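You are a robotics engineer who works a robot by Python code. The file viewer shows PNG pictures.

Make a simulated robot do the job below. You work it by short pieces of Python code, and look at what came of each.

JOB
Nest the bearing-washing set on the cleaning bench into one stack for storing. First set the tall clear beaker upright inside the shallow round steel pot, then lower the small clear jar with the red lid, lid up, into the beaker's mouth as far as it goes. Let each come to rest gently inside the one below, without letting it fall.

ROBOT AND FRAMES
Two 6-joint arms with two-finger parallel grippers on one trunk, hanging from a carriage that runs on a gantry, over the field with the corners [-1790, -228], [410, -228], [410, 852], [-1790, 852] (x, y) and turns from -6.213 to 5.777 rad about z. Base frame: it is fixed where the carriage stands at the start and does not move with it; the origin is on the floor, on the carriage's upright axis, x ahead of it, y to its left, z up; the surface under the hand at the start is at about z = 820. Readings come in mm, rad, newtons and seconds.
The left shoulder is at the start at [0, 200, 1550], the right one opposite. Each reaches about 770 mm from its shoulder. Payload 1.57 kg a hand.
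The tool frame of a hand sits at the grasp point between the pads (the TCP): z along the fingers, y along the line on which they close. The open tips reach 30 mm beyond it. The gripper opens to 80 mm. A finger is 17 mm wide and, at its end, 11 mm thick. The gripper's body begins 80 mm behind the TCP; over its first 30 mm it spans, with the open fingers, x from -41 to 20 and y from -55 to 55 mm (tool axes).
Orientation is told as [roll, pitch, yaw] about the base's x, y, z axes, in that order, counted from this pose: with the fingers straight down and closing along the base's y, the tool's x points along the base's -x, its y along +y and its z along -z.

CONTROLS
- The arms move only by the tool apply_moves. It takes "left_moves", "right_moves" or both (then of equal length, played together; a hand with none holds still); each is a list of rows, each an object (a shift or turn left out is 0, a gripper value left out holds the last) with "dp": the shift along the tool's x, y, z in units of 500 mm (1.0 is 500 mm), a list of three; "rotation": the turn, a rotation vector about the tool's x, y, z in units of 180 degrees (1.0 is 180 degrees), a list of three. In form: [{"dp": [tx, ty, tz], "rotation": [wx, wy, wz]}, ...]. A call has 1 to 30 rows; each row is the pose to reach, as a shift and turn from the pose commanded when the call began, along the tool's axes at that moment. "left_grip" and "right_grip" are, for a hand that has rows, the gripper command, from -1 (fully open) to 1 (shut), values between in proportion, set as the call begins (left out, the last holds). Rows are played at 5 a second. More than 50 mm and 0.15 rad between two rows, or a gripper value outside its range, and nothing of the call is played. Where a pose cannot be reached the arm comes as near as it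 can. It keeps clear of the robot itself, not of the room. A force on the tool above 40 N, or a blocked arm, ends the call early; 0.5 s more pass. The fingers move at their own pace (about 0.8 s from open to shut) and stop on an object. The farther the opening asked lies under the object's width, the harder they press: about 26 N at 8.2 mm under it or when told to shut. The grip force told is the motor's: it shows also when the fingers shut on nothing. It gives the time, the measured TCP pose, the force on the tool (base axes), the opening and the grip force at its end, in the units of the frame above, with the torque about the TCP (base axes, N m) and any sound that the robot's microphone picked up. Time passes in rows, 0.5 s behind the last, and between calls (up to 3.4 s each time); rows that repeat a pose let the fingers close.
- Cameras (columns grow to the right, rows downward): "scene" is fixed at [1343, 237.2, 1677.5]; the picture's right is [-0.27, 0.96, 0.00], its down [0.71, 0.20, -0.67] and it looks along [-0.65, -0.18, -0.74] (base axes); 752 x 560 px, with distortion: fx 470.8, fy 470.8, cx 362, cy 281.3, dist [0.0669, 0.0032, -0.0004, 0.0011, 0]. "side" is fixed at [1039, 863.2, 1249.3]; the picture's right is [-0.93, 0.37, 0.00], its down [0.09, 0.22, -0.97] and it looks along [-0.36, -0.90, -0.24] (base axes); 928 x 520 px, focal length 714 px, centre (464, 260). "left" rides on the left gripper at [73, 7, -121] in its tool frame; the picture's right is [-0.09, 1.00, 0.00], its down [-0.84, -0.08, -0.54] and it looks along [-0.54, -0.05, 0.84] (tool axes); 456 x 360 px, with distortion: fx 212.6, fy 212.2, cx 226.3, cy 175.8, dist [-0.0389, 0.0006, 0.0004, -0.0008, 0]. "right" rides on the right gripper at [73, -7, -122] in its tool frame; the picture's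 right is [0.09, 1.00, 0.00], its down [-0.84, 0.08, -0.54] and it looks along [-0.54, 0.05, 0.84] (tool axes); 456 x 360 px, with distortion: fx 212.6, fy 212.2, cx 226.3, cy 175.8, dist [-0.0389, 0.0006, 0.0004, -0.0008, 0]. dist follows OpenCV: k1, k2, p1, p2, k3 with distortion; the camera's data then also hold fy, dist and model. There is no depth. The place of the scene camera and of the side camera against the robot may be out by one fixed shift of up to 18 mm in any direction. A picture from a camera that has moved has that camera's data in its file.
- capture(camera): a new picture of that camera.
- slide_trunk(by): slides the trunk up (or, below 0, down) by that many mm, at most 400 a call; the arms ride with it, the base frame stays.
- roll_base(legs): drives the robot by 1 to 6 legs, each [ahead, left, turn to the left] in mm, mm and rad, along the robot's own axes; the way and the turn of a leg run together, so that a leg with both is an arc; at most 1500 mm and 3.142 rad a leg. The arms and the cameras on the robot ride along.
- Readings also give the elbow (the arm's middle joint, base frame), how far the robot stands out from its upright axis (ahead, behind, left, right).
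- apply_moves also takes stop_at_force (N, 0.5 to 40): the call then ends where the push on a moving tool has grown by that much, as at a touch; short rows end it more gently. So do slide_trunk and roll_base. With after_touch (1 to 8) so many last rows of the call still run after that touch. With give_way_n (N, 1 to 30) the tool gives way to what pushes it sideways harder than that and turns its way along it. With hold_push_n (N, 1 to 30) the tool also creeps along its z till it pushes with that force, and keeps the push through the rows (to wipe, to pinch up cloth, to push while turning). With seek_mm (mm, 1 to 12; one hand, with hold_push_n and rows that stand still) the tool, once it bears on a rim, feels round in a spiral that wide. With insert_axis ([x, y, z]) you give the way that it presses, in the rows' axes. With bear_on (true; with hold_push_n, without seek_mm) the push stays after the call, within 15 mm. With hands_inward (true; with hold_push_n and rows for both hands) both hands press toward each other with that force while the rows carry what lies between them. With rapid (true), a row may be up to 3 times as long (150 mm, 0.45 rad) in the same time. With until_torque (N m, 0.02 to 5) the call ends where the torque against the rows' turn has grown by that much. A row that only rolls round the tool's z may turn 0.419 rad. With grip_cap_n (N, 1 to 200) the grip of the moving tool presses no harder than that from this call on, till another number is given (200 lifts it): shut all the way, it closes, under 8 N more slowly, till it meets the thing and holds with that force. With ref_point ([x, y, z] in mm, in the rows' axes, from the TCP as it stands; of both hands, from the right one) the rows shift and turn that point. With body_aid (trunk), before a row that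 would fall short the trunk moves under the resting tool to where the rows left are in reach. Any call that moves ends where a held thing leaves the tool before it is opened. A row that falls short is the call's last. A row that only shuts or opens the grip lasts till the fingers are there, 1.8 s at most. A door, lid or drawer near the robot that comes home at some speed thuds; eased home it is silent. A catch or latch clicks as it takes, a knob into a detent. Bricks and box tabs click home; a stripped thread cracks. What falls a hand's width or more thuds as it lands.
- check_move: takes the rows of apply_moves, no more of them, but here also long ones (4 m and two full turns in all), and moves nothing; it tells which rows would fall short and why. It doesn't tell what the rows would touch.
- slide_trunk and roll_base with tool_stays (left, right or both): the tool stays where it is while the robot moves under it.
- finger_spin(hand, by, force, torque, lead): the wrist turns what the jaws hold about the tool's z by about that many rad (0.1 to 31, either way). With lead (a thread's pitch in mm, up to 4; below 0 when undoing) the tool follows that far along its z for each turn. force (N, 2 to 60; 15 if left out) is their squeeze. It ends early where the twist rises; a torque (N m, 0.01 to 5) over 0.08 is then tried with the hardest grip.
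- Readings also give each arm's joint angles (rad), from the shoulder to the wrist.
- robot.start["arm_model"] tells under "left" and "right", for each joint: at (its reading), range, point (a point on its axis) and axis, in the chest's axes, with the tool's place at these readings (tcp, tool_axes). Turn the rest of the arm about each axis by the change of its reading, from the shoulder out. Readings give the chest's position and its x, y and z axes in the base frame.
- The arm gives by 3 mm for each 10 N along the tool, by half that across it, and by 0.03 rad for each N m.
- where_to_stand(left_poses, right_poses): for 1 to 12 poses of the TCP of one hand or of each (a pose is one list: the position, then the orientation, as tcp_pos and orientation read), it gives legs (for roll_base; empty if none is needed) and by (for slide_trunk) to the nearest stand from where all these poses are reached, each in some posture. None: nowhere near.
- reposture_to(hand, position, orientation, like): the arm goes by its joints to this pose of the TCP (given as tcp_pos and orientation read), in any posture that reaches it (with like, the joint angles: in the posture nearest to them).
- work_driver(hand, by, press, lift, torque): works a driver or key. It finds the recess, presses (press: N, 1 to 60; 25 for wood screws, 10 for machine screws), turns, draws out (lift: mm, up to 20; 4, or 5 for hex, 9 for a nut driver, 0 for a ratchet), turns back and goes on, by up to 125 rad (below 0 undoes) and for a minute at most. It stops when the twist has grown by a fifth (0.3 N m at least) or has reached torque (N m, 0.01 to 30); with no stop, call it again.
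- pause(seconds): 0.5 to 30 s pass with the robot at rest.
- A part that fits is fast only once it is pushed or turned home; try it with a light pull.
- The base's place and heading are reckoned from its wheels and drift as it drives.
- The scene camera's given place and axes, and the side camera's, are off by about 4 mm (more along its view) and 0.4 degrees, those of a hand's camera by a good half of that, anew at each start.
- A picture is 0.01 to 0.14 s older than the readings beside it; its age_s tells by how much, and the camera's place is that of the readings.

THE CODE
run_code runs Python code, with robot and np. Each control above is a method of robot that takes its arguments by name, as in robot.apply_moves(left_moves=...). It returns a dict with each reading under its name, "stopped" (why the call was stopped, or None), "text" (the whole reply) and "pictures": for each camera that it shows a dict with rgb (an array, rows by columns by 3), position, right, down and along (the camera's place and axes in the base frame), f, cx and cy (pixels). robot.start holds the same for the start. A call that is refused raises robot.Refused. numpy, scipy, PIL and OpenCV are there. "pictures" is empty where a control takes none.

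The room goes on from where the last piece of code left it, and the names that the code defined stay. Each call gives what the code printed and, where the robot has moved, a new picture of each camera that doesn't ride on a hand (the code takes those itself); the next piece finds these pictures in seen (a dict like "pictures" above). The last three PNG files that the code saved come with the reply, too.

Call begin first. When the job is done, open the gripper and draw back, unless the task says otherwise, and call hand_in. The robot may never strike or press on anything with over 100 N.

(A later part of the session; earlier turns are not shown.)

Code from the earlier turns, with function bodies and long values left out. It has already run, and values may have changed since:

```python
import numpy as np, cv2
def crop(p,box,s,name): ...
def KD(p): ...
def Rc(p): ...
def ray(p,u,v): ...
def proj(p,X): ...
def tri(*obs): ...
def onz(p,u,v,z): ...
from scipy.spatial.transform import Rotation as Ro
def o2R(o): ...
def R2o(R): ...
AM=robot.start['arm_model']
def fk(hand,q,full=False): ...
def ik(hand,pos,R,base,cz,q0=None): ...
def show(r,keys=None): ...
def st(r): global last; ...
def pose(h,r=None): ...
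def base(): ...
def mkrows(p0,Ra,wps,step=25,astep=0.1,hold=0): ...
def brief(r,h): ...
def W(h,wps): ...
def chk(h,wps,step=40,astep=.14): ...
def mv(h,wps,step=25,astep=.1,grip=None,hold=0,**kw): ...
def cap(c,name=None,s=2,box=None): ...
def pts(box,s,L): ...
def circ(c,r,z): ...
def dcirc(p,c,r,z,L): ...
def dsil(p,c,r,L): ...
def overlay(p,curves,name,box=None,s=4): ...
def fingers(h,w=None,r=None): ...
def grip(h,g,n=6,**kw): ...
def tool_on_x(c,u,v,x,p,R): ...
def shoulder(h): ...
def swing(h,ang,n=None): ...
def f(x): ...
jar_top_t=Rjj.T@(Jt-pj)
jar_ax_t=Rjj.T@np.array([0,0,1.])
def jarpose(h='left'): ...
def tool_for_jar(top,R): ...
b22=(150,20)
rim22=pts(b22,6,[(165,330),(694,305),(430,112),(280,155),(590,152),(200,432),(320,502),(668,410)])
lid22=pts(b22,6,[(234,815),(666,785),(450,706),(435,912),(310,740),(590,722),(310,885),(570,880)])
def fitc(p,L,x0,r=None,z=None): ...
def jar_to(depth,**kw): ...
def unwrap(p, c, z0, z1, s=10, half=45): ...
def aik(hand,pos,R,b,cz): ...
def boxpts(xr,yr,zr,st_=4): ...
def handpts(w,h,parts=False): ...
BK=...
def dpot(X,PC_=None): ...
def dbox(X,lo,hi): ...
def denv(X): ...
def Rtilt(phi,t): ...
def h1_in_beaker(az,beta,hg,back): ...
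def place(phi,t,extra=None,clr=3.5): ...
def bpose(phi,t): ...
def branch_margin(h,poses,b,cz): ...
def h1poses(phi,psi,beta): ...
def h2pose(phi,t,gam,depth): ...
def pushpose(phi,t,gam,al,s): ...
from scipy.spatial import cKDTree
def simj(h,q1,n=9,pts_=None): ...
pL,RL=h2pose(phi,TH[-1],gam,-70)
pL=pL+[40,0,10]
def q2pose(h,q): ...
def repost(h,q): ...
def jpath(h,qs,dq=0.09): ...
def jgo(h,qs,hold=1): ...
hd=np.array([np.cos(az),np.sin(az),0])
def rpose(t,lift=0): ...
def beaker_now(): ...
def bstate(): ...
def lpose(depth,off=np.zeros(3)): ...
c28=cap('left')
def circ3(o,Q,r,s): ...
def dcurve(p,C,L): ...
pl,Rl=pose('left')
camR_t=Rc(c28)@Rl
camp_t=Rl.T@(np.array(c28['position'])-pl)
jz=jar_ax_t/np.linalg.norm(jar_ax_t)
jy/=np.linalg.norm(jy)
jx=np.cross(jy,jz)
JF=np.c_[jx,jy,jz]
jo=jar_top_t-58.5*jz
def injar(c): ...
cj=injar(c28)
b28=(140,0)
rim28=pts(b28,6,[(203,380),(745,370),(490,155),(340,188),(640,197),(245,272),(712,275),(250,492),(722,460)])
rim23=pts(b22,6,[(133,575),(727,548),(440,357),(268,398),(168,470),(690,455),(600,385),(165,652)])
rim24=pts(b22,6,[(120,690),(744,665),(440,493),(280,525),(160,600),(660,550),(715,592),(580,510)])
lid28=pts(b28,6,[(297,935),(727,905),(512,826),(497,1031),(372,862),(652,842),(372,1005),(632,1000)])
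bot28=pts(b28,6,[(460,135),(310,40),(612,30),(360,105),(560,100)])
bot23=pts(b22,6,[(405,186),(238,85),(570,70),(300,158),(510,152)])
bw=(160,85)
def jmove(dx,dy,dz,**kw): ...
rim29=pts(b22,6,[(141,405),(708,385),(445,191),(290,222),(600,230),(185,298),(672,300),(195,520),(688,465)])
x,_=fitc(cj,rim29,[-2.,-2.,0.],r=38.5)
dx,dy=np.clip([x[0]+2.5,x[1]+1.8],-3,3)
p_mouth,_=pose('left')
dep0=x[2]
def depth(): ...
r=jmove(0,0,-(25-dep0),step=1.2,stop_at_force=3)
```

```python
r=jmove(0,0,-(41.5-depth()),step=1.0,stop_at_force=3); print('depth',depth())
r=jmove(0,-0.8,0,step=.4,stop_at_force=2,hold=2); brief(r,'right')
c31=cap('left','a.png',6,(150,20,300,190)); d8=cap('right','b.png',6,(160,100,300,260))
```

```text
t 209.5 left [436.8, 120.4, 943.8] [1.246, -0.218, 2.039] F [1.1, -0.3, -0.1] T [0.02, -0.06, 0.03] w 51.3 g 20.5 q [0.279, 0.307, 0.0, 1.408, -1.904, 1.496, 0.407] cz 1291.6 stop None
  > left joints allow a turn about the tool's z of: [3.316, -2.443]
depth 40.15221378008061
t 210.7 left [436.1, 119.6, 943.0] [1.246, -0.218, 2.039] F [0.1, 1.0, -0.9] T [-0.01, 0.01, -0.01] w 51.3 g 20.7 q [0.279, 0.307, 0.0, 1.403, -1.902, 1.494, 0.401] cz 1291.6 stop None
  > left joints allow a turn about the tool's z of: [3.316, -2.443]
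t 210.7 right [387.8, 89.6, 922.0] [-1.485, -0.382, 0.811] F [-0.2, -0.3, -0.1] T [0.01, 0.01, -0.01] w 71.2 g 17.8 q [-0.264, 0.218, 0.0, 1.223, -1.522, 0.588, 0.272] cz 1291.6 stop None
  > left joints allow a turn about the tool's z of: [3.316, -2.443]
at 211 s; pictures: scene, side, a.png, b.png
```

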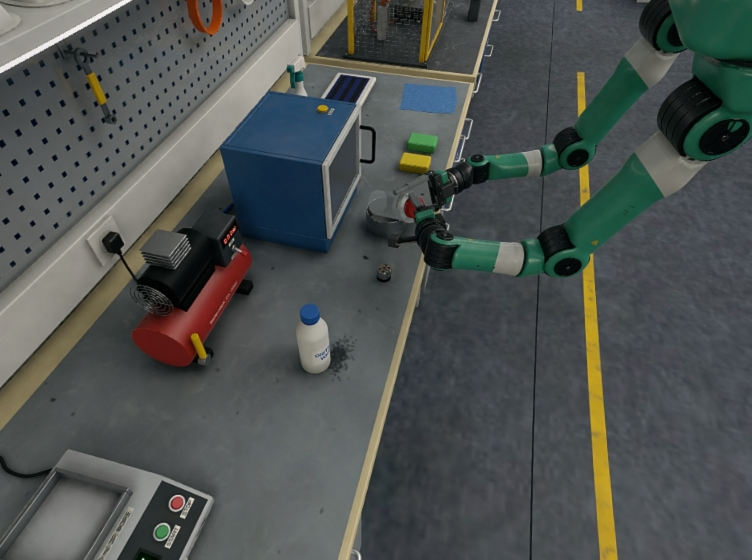

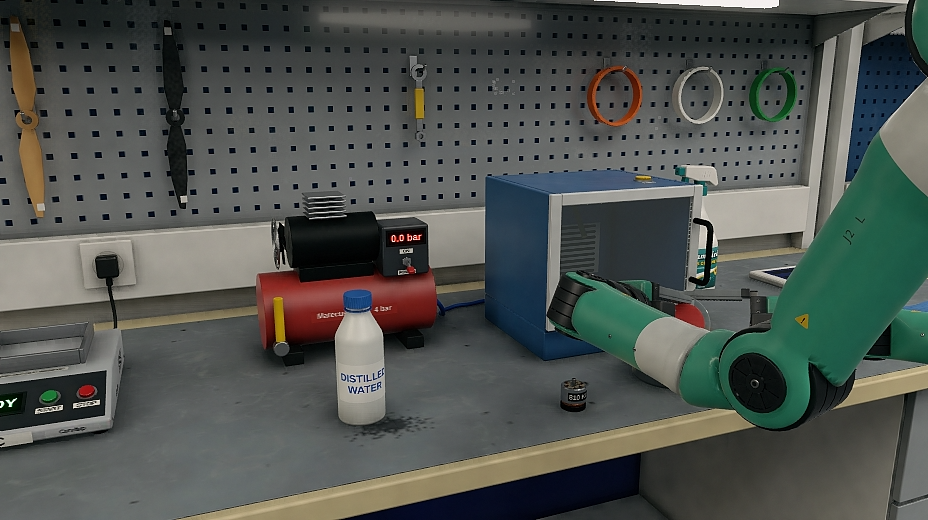

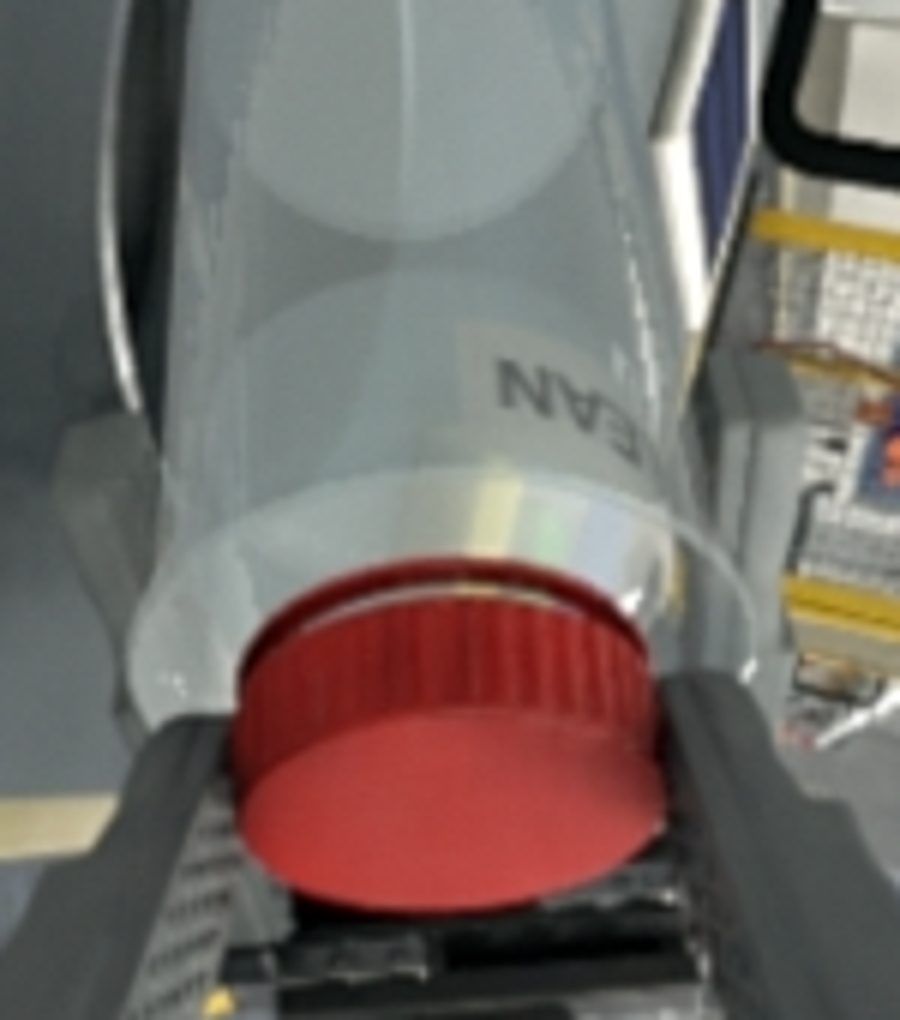

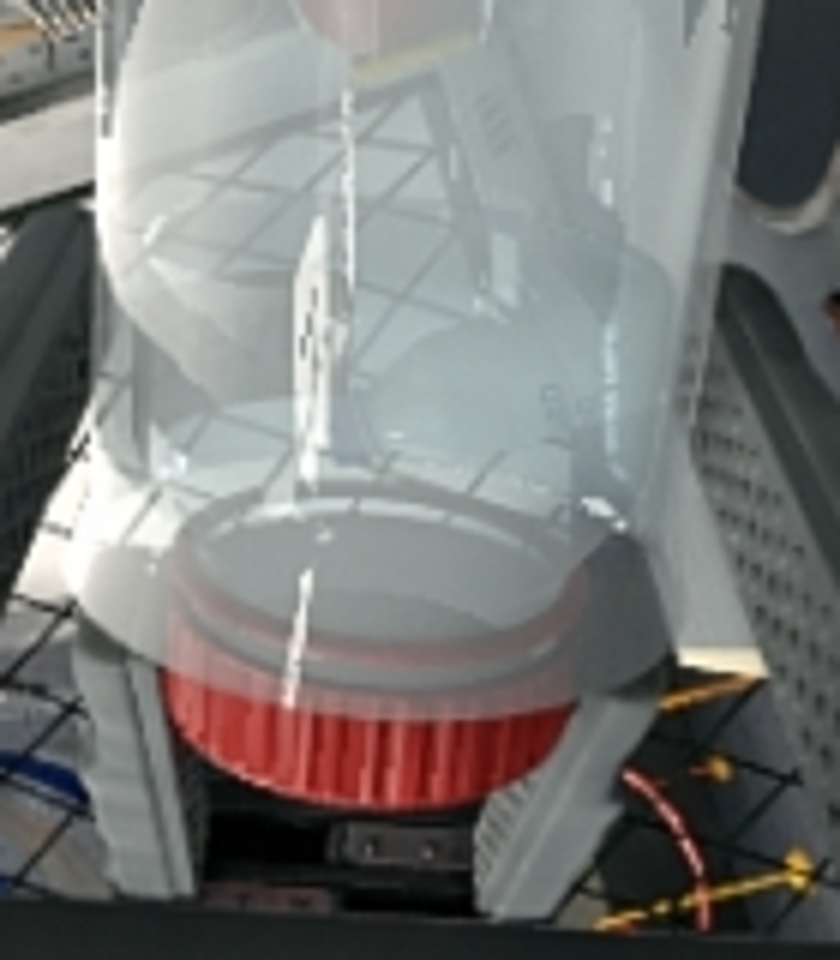

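```python
r=grip('left',-0.5,n=5); brief(r,'right')
c32=cap('left','a.png',6,(150,0,300,190)); d9=cap('right','b.png',4,(150,0,310,260))
```

```text
t 212.1 left [436.1, 119.6, 943.0] [1.246, -0.223, 2.039] F [-0.6, -0.2, -0.2] T [-0.01, 0.01, 0.02] w 60.1 g 0.0 q [0.279, 0.309, 0.0, 1.4, -1.904, 1.496, 0.41] cz 1291.6 stop None
  > left joints allow a turn about the tool's z of: [3.316, -2.443]
t 212.1 right [387.8, 89.6, 921.9] [-1.483, -0.386, 0.808] F [-0.6, -0.7, -0.6] T [0.04, -0.03, 0.0] w 71.2 g 18.1 q [-0.264, 0.218, 0.0, 1.222, -1.522, 0.588, 0.274] cz 1291.6 stop None
  > left joints allow a turn about the tool's z of: [3.316, -2.443]
at 212 s; pictures: scene, side, a.png, b.png
```

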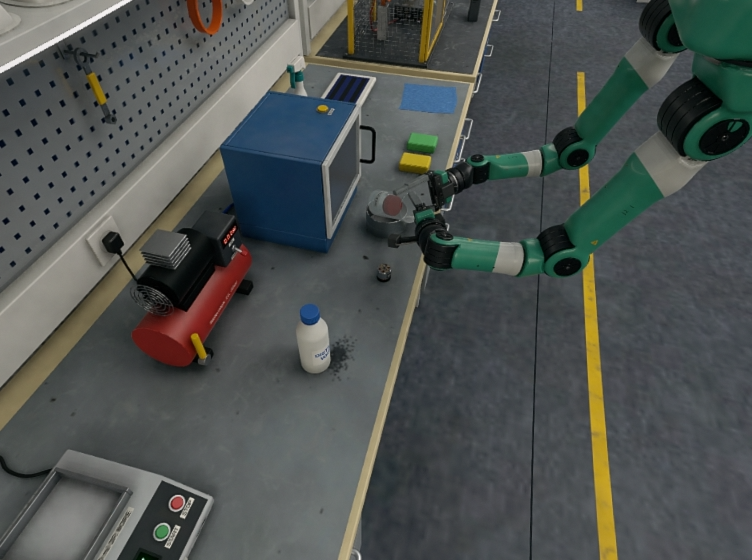

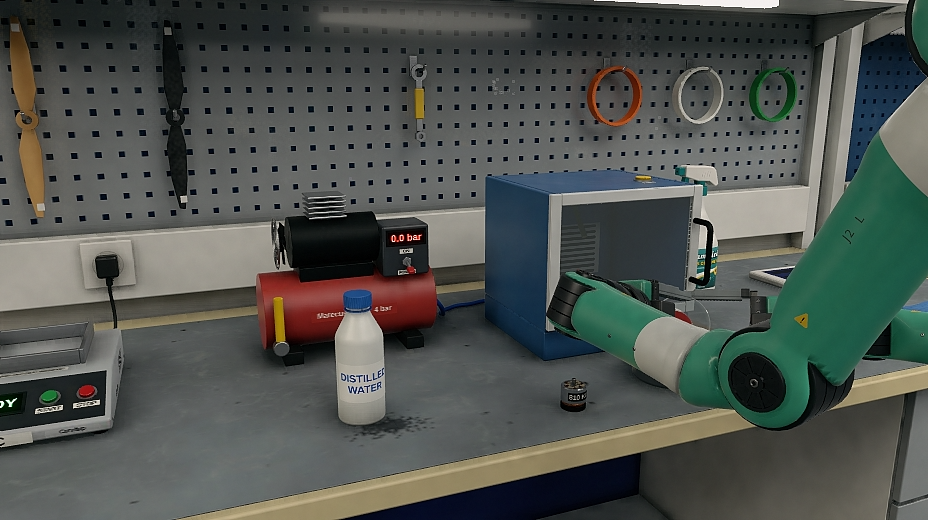

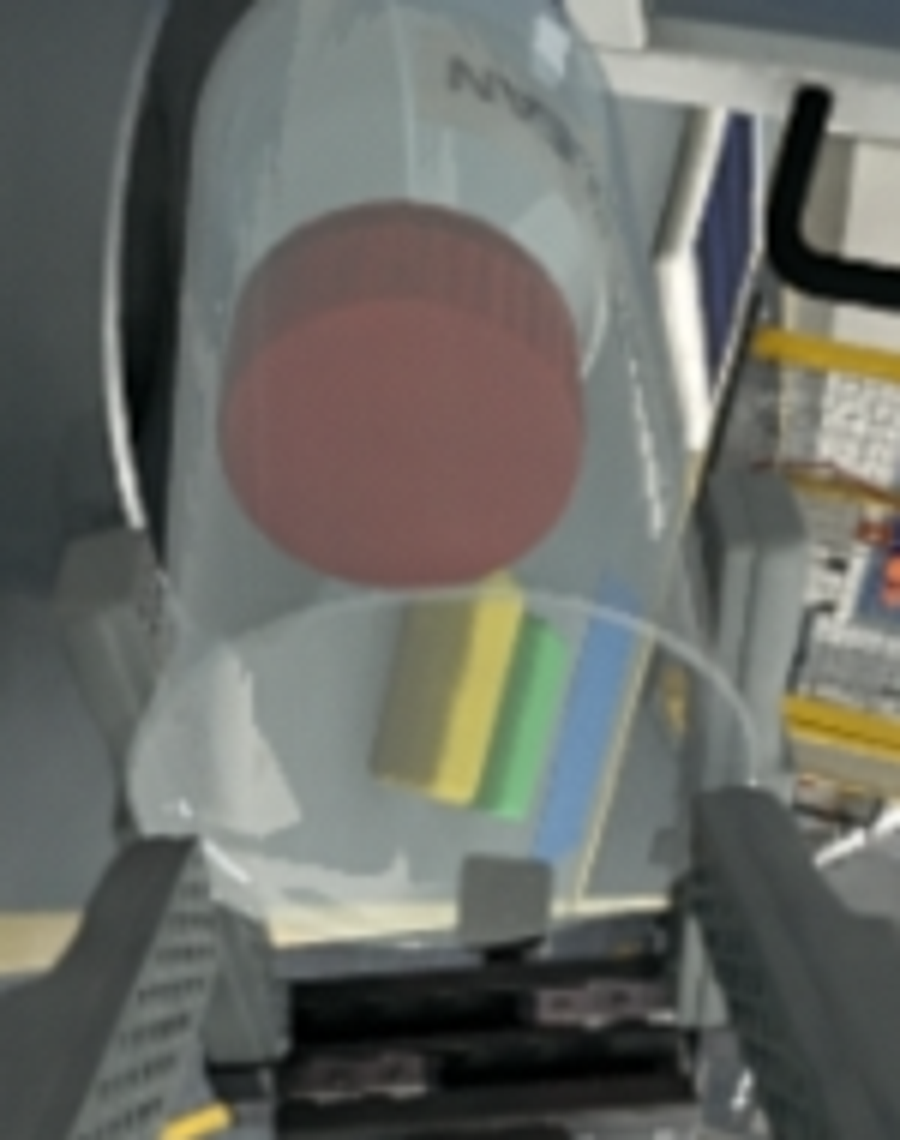

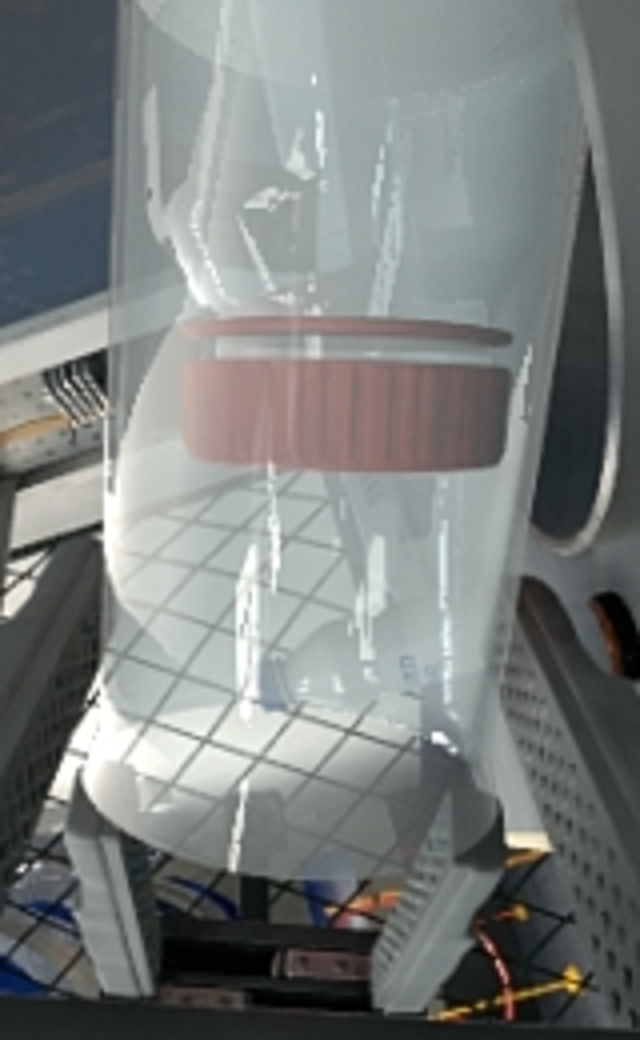

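```python
o,Q=beaker_now()
def inframe(c,o,Q):
    M=Rc(c)@Q; d=dict(c); d.update(position=Q.T@(np.array(c['position'])-o),right=M[0],down=M[1],along=M[2]); return d
db=inframe(d9,o,Q)
for n,(u,v) in dict(lidL=(183,455),lidR=(507,462),ringL=(181,326),ringR=(513,337),rimL=(85,765),rimR=(502,815)).items():
    oo,dd=ray(db,150+u/4,v/4); t=-(oo[:2]@dd[:2])/(dd[:2]@dd[:2]); X=oo+t*dd; print(n,'r',np.hypot(*X[:2]).round(1),'height',X[2].round(1))
lid32=pts((150,0),6,[(222,435),(583,430),(405,297),(400,588),(280,335),(530,335),(280,552),(525,548)])
print('lid in old jar frame',fitc(cj,lid32,[1.,1.,-20.],r=26.6))
jmove(0,0,45,step=5,stop_at_force=3,hold=1)
d10=cap('right'); o,Q=beaker_now()
overlay(d10,[circ3(o,Q,38.5,124),circ3(o,Q,34,0),circ3(o,Q,26.6,61.5)],'a.png',(150,0,310,260),4)
```

```text
lidL r 21.0 height 67.3
lidR r 31.1 height 63.5
ringL r 22.1 height 48.1
ringR r 29.1 height 45.3
rimL r 36.2 height 120.8
rimR r 40.1 height 122.6
lid in old jar frame (array([ -1. ,  -4.2, -21. ]), np.float64(0.27))
t 214.6 left [457.3, 156.3, 959.5] [1.245, -0.225, 2.041] F [-1.0, 0.7, -0.1] T [0.05, 0.02, 0.01] w 60.1 g 0.0 q [0.368, 0.215, 0.0, 1.611, -1.888, 1.616, 0.492] cz 1291.6 stop None
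  > left joints allow a turn about the tool's z of: [3.491, -2.443]
at 215 s; pictures: scene, side, a.png
```

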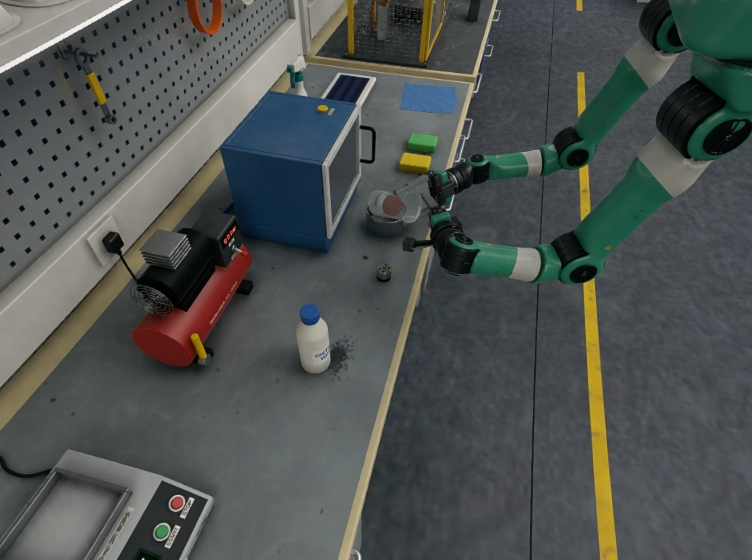

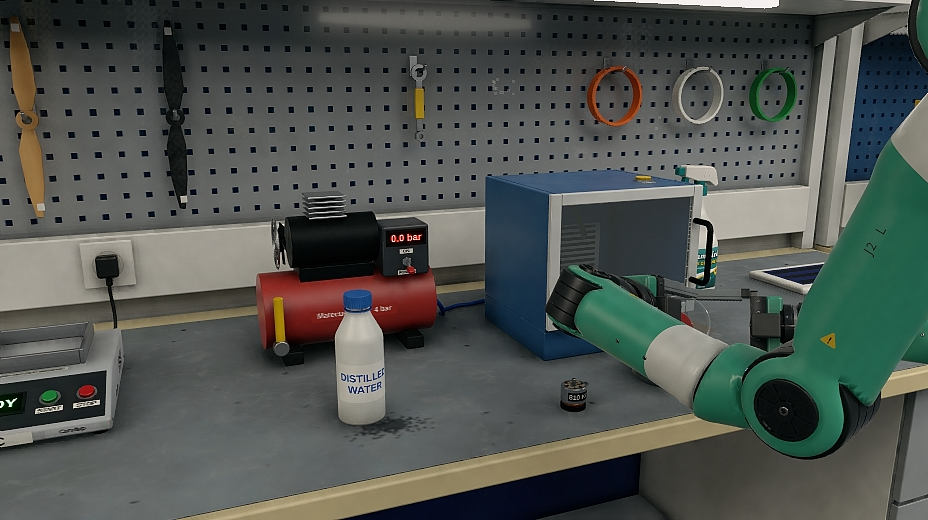

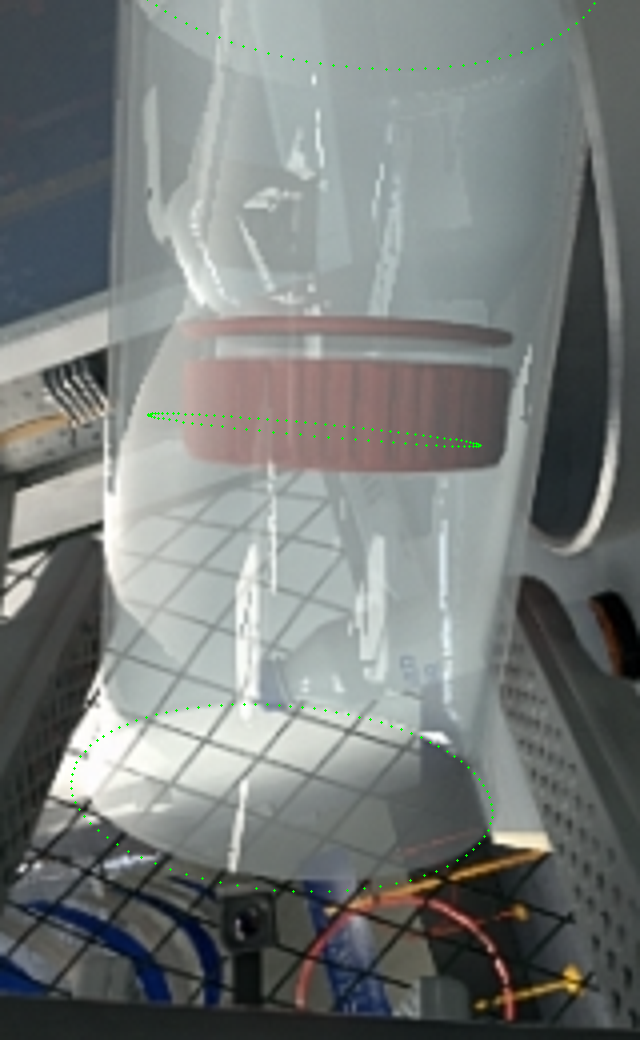

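```python
w=[(pL,RL)]; r=chk('left',w); mv('left',w,step=10,astep=.05)
w=[rpose(np.radians(t)) for t in range(66,29,-2)]
r=chk('right',w); assert 'every row' in r['text']
r=mv('right',w,step=6,astep=.05,stop_at_force=3); bstate(); assert not r['stopped']
d11=cap('right','a.png',4,(150,0,310,260))
w=[rpose(np.radians(t)) for t in range(28,-1,-2)]
r=chk('right',w); assert 'every row' in r['text']
r=mv('right',w,step=6,astep=.05,stop_at_force=3); bstate(); assert not r['stopped']
p,R=pose('right')
r=mv('right',[(rpose(0,-7)[0],rpose(0)[1])],step=.8,stop_at_force=2.5); bstate()
d12=cap('right','b.png',4,(110,0,350,260)); S7=cap('scene','c.png',8,(350,140,470,260))
```

```text
3 every row is in reach
t 217.3 left [527.9, 217.6, 994.3] [1.245, -0.217, 2.034] F [-0.3, 0.3, -0.1] T [0.01, -0.02, 0.02] w 60.1 g 0.0 q [0.653, 0.176, 0.0, 1.815, -1.772, 1.92, 0.572] cz 1291.6 stop None
  > left joints allow a turn about the tool's z of: [3.491, -2.269]
19 every row is in reach
t 221.7 right [376.3, 70.3, 930.8] [-1.197, -1.003, 0.618] F [-0.6, -0.7, -1.5] T [0.04, 0.01, 0.0] w 71.2 g 18.0 q [-0.178, 0.316, 0.0, 1.236, -1.833, 0.785, 1.208] cz 1291.6 stop None
  > right joints allow a turn about the tool's z of: [1.745, -4.189]
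beaker foot [360.   20.5 842.6] lean 30.2 lowest 825.1 gap to pot 5.4
15 every row is in reach
t 225.2 right [358.3, 37.4, 928.9] [0.01, -1.352, -0.537] F [-0.3, -0.1, -1.8] T [0.01, 0.03, 0.02] w 71.2 g 17.5 q [-0.084, 0.527, 0.0, 0.892, -1.73, 0.955, 1.539] cz 1291.6 stop None
  > right joints allow a turn about the tool's z of: [1.396, -4.538]
beaker foot [368.2  31.5 826.9] lean 0.2 lowest 826.8 gap to pot 15.3
t 227.3 right [357.6, 38.1, 924.7] [0.012, -1.354, -0.539] F [-0.5, -1.0, 0.4] T [-0.02, 0.02, -0.01] w 71.2 g 17.5 q [-0.084, 0.529, 0.0, 0.881, -1.723, 0.953, 1.527] cz 1289.7 stop stopped in row 8 (right hand): the force on the tool changed by as much as was asked; the commanded pose now lies on the row's line, as far along as the tool got
  > right joints allow a turn about the tool's z of: [1.396, -4.538]
  > stopped in row 8 (right hand): the force on the tool changed by as much as was asked; the commanded pose now lies on the row's line, as far along as the tool got
beaker foot [367.7  32.2 822.8] lean 0.3 lowest 822.6 gap to pot 15.6
at 227 s; pictures: scene, side, a.png, b.png, c.png
```

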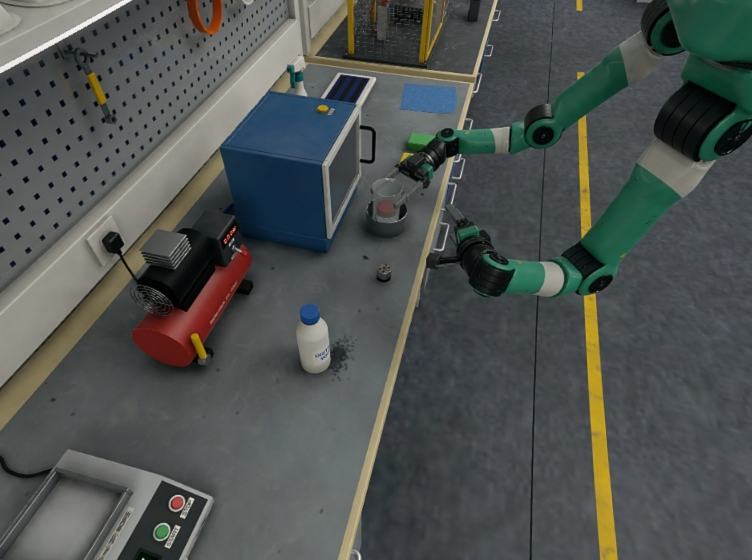

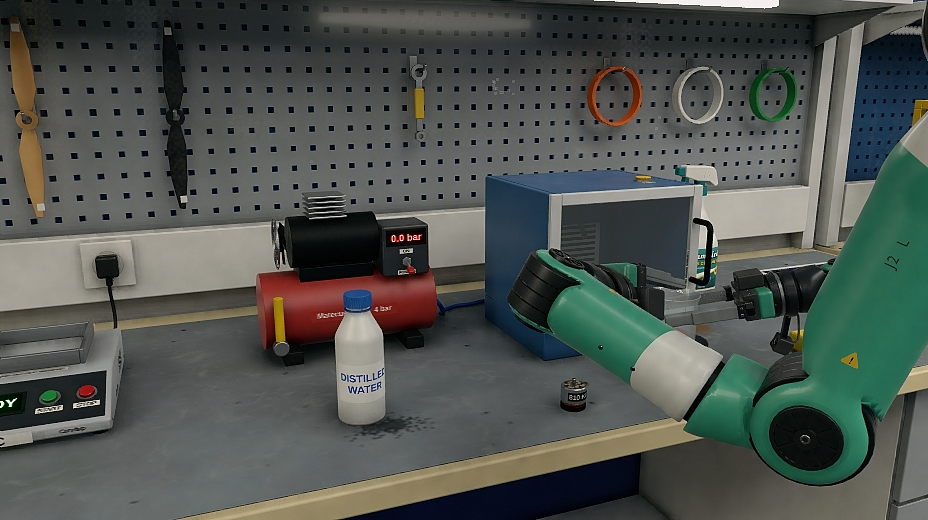

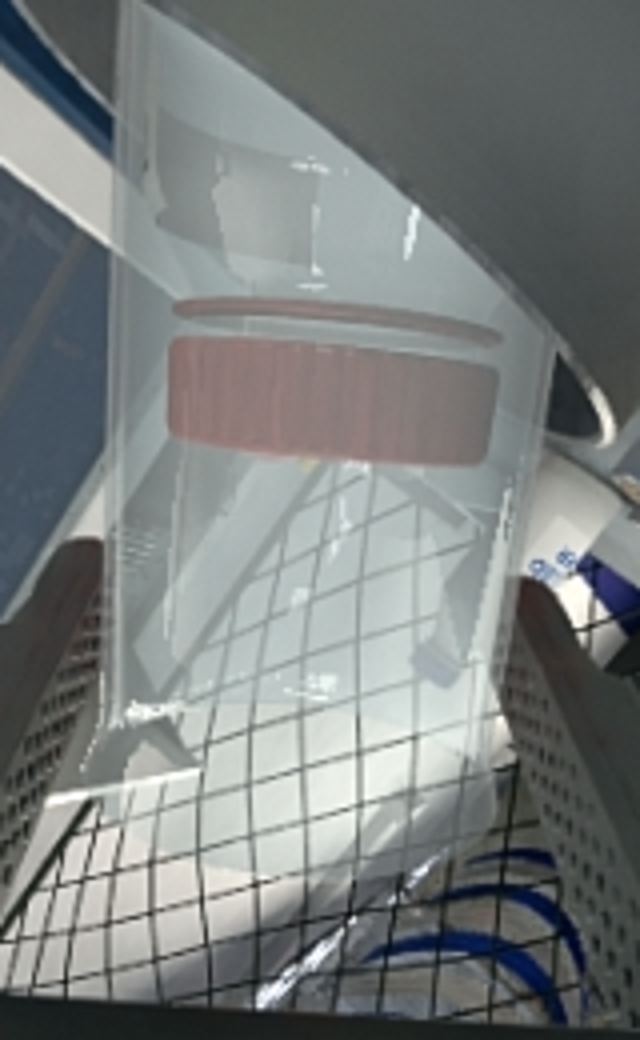

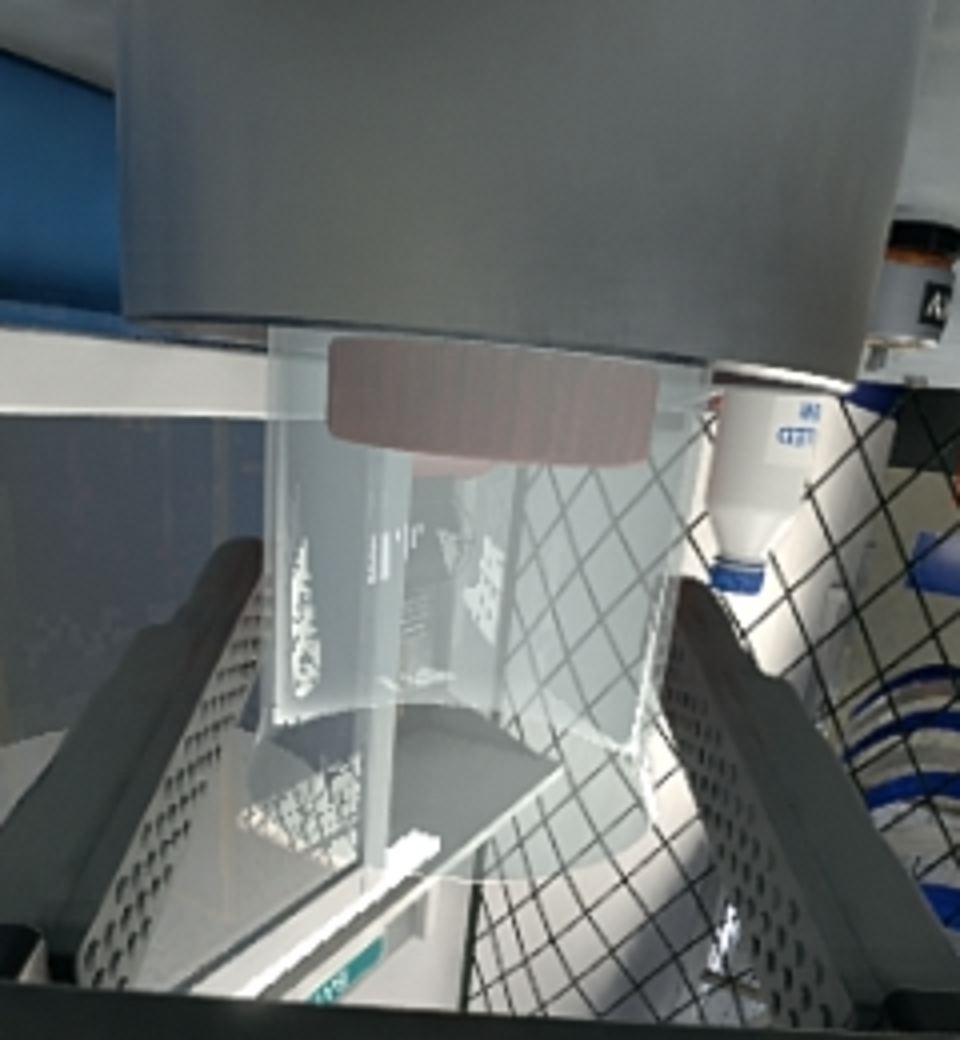

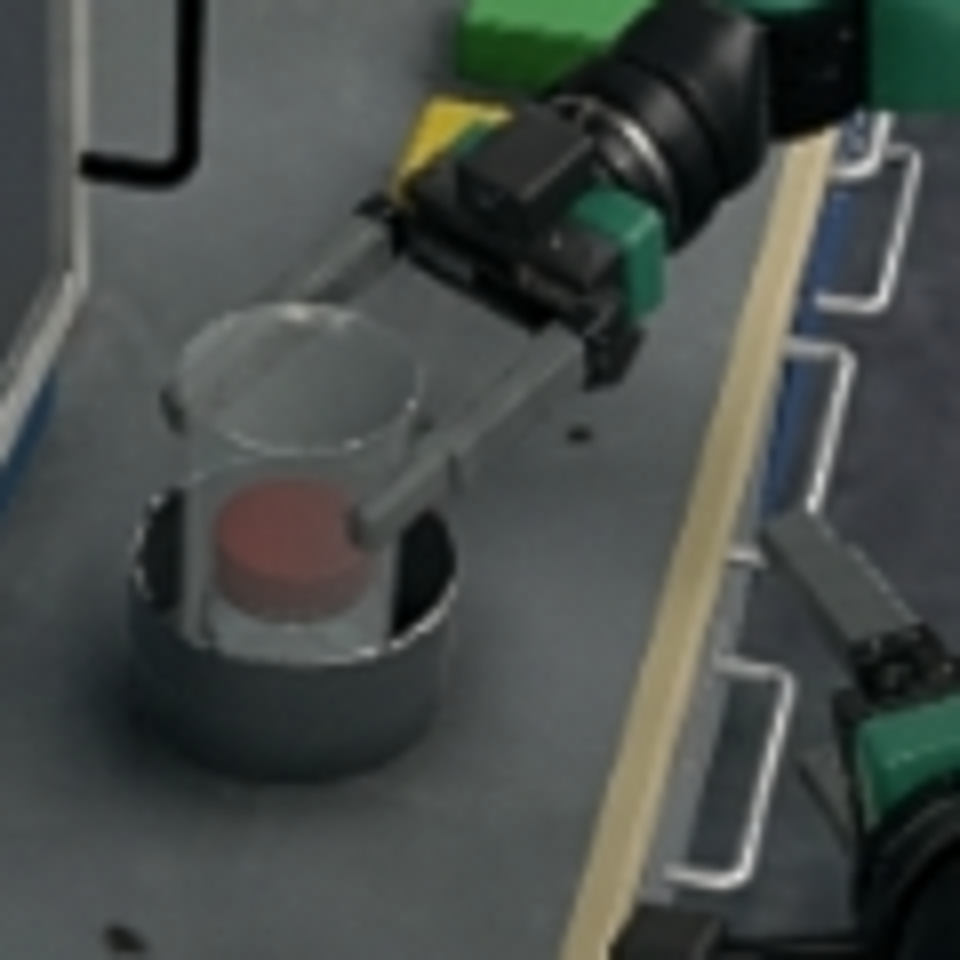

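```python
o,Q=beaker_now(); BC=o[:2].copy()
grip('right',-1,n=4)
p,R=pose('right')
mv('right',[(p-70*hd,R),(p-95*hd+[0,0,35],R)],step=6,stop_at_force=3,hold=2)
d13=cap('right','a.png',5,(120,0,340,200)); S7=cap('scene','b.png',8,(350,140,470,260))
db=inframe(d12,o,Q)
for n,(u,v) in dict(lidL=(329,430),lidR=(650,458)).items():
    oo,dd=ray(db,110+u/4,v/4); t=-(oo[:2]@dd[:2])/(dd[:2]@dd[:2]); X=oo+t*dd; print(n,'r',np.hypot(*X[:2]).round(1),'height',X[2].round(1))
```

```text
t 228.4 right [357.6, 38.1, 924.7] [0.012, -1.354, -0.539] F [-0.3, -0.7, -0.4] T [0.0, 0.03, -0.03] w 80.1 g 0.1 q [-0.084, 0.529, 0.0, 0.88, -1.723, 0.953, 1.527] cz 1289.7 stop None
  > right joints allow a turn about the tool's z of: [1.396, -4.538]
t 233.7 right [276.3, 84.4, 960.7] [0.013, -1.353, -0.543] F [0.2, 0.7, 0.5] T [0.02, 0.0, 0.0] w 80.1 g 0.0 q [0.133, 0.319, 0.0, 1.381, -1.852, 1.23, 1.794] cz 1289.7 stop None
  > right joints allow a turn about the tool's z of: [1.222, -4.712]
lidL r 25.5 height 64.7
lidR r 26.7 height 64.4
at 234 s; pictures: scene, side, a.png, b.png
```

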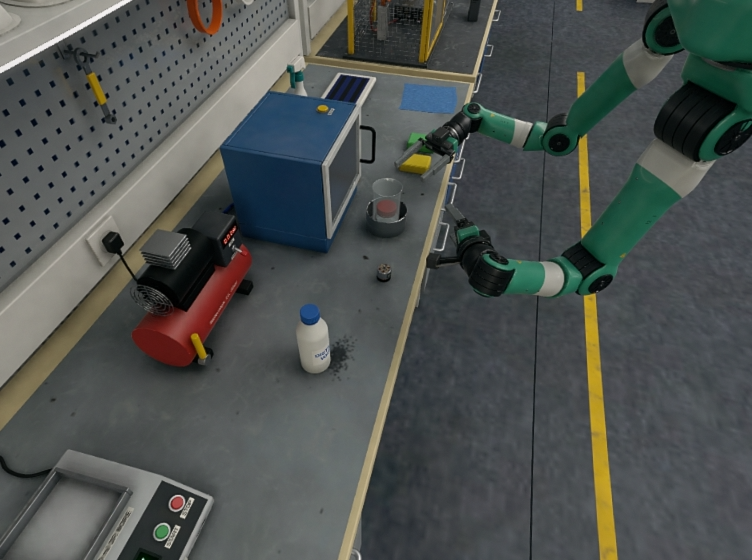

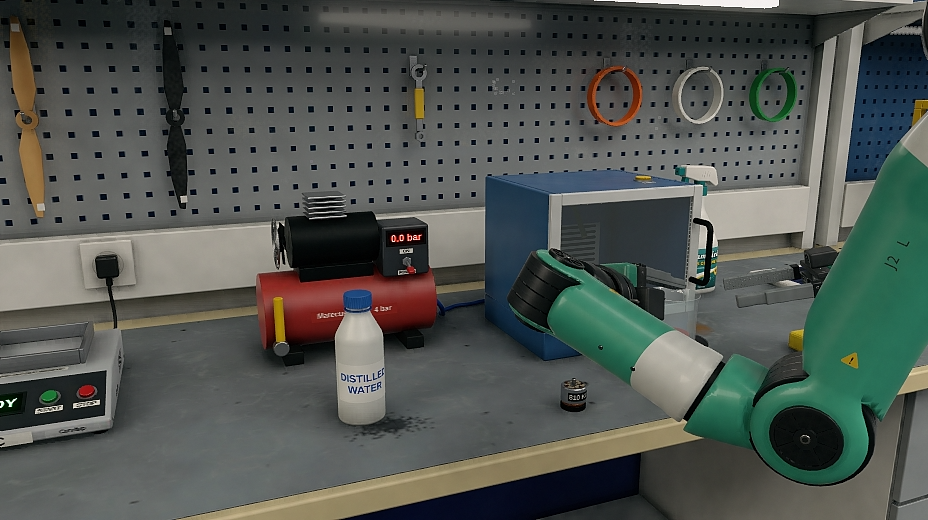

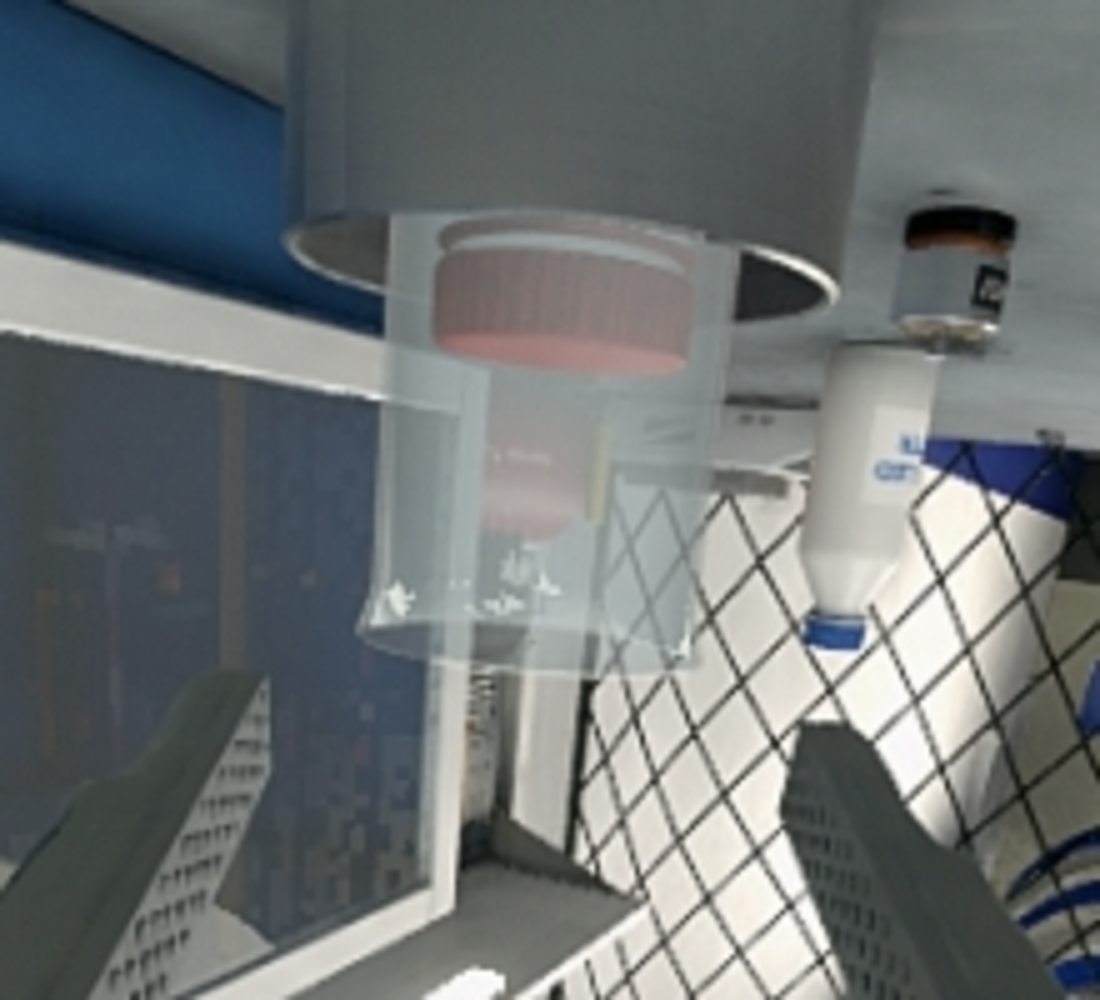

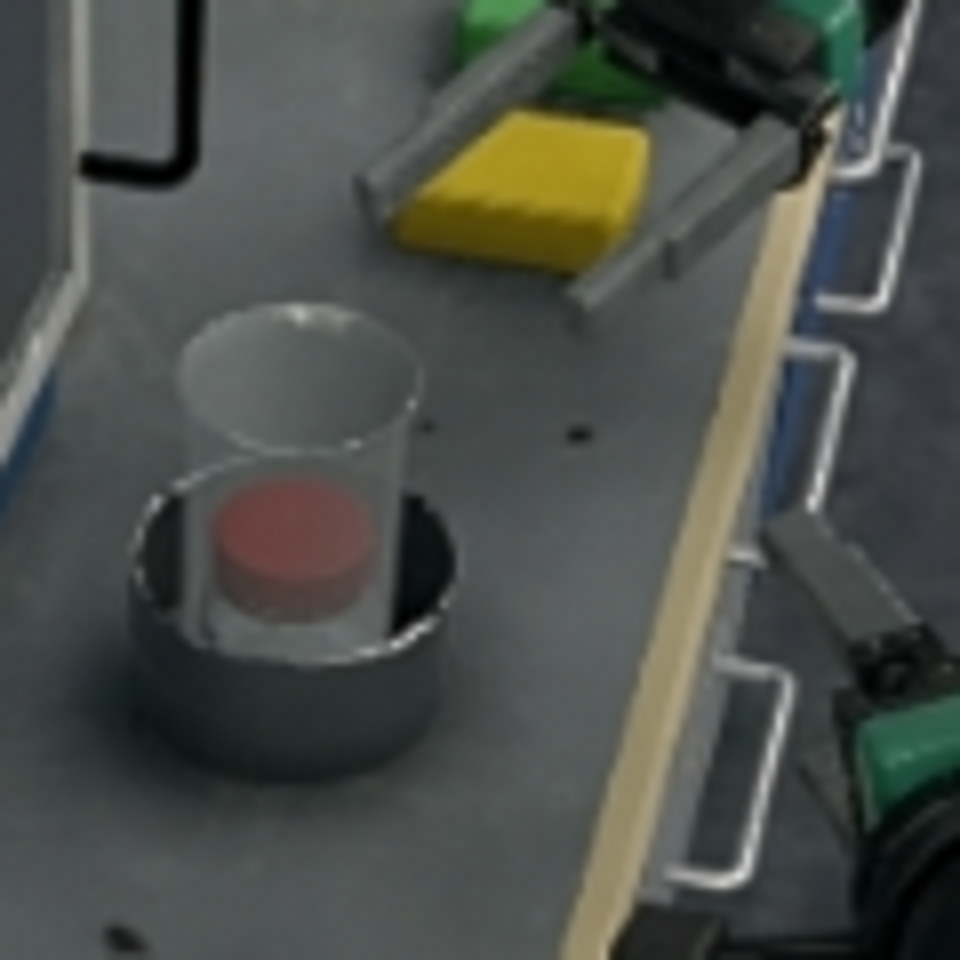

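```python
b,cz=base(); HLc=handpts(1,'left'); BKw=cKDTree(BK[BK[:,2]>60]+np.r_[BC,823]); res=[]
for al in (.15,.22,.3):
  for azd in range(120,260,15):
    for spin in (0,.5,-.5,1.,-1.,1.57,-1.57):
      a=np.radians(azd); R=o2R([0,-al,a])@Ro.from_euler('z',spin).as_matrix(); dv=np.array([np.cos(a),np.sin(a),0])
      ps=[(np.r_[BC,887.5]+dv*8+[0,0,z]-30*R[:,2],R) for z in (85,40,0)]
      for cz_ in (1290,1340,1390,1440):
        sol=[aik('left',p,R,b,cz_) for p,R in ps]
        if any(len(s)==0 for s in sol): continue
        m=min(s[1][1] for s in sol)
        if m>0:
            e=min(min(denv(HLc@R.T+p).values()) for p,R in ps)
            res.append((round(m,2),al,azd,spin,cz_,round(e),round(BKw.query(HLc@R.T+ps[-1][0])[0].min()),sol[-1][1][0].round(2)))
res.sort(key=lambda x:-x[0])
for x in res[:400]:
    if x[5]>30 and x[3]==0: print(x)
```

```text
at 234 s; pictures: none, as the robot has not moved
```

```python
print(len(res),res[:5])
res=[]
for al in (.2,.3,.38):
  for azd in range(135,300,15):
      a=np.radians(azd); R=o2R([0,-al,a]); dv=np.array([np.cos(a),np.sin(a),0])
      ps=[(np.r_[BC,887.5]+dv*10+[0,0,z]-30*R[:,2],R) for z in (0,)]
      for cz_ in (1290,1340,1390,1440):
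        s=aik('left',*ps[0],b,cz_)
        if not s: continue
        for k in (0,1):
          q=s[k][0]; rg=np.array(AM['left']['range']); idx=[0,1,3,4,5,6]; m=min((q-rg[:,0])[idx].min(),(rg[:,1]-q)[idx].min())
          if m>0.03: res.append((round(m,2),k,al,azd,cz_,round(min(denv(HLc@R.T+ps[0][0]).values())),round(BKw.query(HLc@R.T+ps[0][0])[0].min()),q.round(2).tolist()))
res.sort(key=lambda x:-x[0])
for x in res[:15]: print(x)
```

```text
0 []
(np.float64(0.07), 1, 0.38, 195, 1290, 41, 9, [-0.16, 1.0, 0.0, 0.59, -2.79, 1.43, 1.98])
at 234 s; pictures: none, as the robot has not moved
```

```python
r=st(robot.slide_trunk(by=300)); brief(r,'right')
w=swing('right',-0.9); r=chk('right',w,45); assert 'every row' in r['text']; mv('right',w,step=45,astep=.14)
b,cz=base(); res=[]
for dy in (0,-60,-120,-180):
  bb=[b[0],b[1]+dy,b[2]]
  for al in (.2,.3):
    for azd in range(135,300,15):
      a=np.radians(azd); R=o2R([0,-al,a]); dv=np.array([np.cos(a),np.sin(a),0])
      p=np.r_[BC,887.5]+dv*8-30*R[:,2]
      for cz_ in range(1250,1600,25):
        ss=[aik('left',p+[0,0,z],R,bb,cz_) for z in (-5,25)]
        if not all(ss): continue
        for k in (0,1):
          m=min(s[k][1] for s in ss)
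          if m>0.0: res.append((round(m,2),k,dy,al,azd,cz_,round(min(denv(HLc@R.T+p).values())),round(BKw.query(HLc@R.T+p)[0].min()),ss[0][k][0].round(2).tolist()))
res.sort(key=lambda x:-x[0])
for k in (0,1):
    for x in [x for x in res if x[1]==k][:6]: print(x)
S8=cap('side','a.png',8,(620,270,725,400))
```

```text
t 237.8 right [275.2, 84.1, 1259.3] [0.01, -1.355, -0.539] F [0.3, -0.4, 0.8] T [-0.01, 0.01, 0.01] w 80.1 g 0.1 q [0.134, 0.319, 0.0, 1.379, -1.85, 1.23, 1.791] cz 1590.6 stop None
13 every row is in reach
t 240.9 right [-148.6, 152.6, 1262.2] [-0.006, -1.353, -1.418] F [0.1, -0.2, 0.7] T [0.03, 0.0, 0.01] w 80.1 g 0.0 q [1.033, 0.337, 0.0, 1.361, -1.85, 1.234, 1.785] cz 1590.5 stop None
  > right joints allow a turn about the tool's z of: [1.222, -4.712]
(np.float64(0.01), 0, -180, 0.3, 240, 1550, 57, 12, [-0.43, 0.32, 0.0, 0.72, 0.04, -0.74, -0.11])
(np.float64(0.01), 0, -180, 0.3, 255, 1550, 65, 12, [-0.48, 0.33, 0.0, 0.71, -0.1, -0.75, 0.29])
(np.float64(0.03), 1, -60, 0.3, 165, 1250, 29, 12, [-0.2, 0.89, 0.0, 0.99, -2.83, 1.88, 1.61])
(np.float64(0.03), 1, -60, 0.3, 165, 1275, 29, 12, [-0.2, 0.88, 0.0, 0.91, -2.83, 1.8, 1.59])
(np.float64(0.03), 1, -60, 0.3, 180, 1250, 41, 12, [-0.2, 0.82, 0.0, 1.15, -2.83, 1.89, 1.89])
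(np.float64(0.03), 1, -120, 0.3, 165, 1325, 29, 12, [-0.23, 0.59, 0.0, 1.26, -2.83, 1.85, 1.63])
(np.float64(0.03), 1, -120, 0.3, 165, 1350, 29, 12, [-0.23, 0.59, 0.0, 1.17, -2.84, 1.75, 1.6])
(np.float64(0.03), 1, -180, 0.3, 165, 1375, 29, 12, [-0.27, 0.36, 0.0, 1.45, -2.83, 1.79, 1.65])
at 241 s; pictures: scene, side, a.png
```

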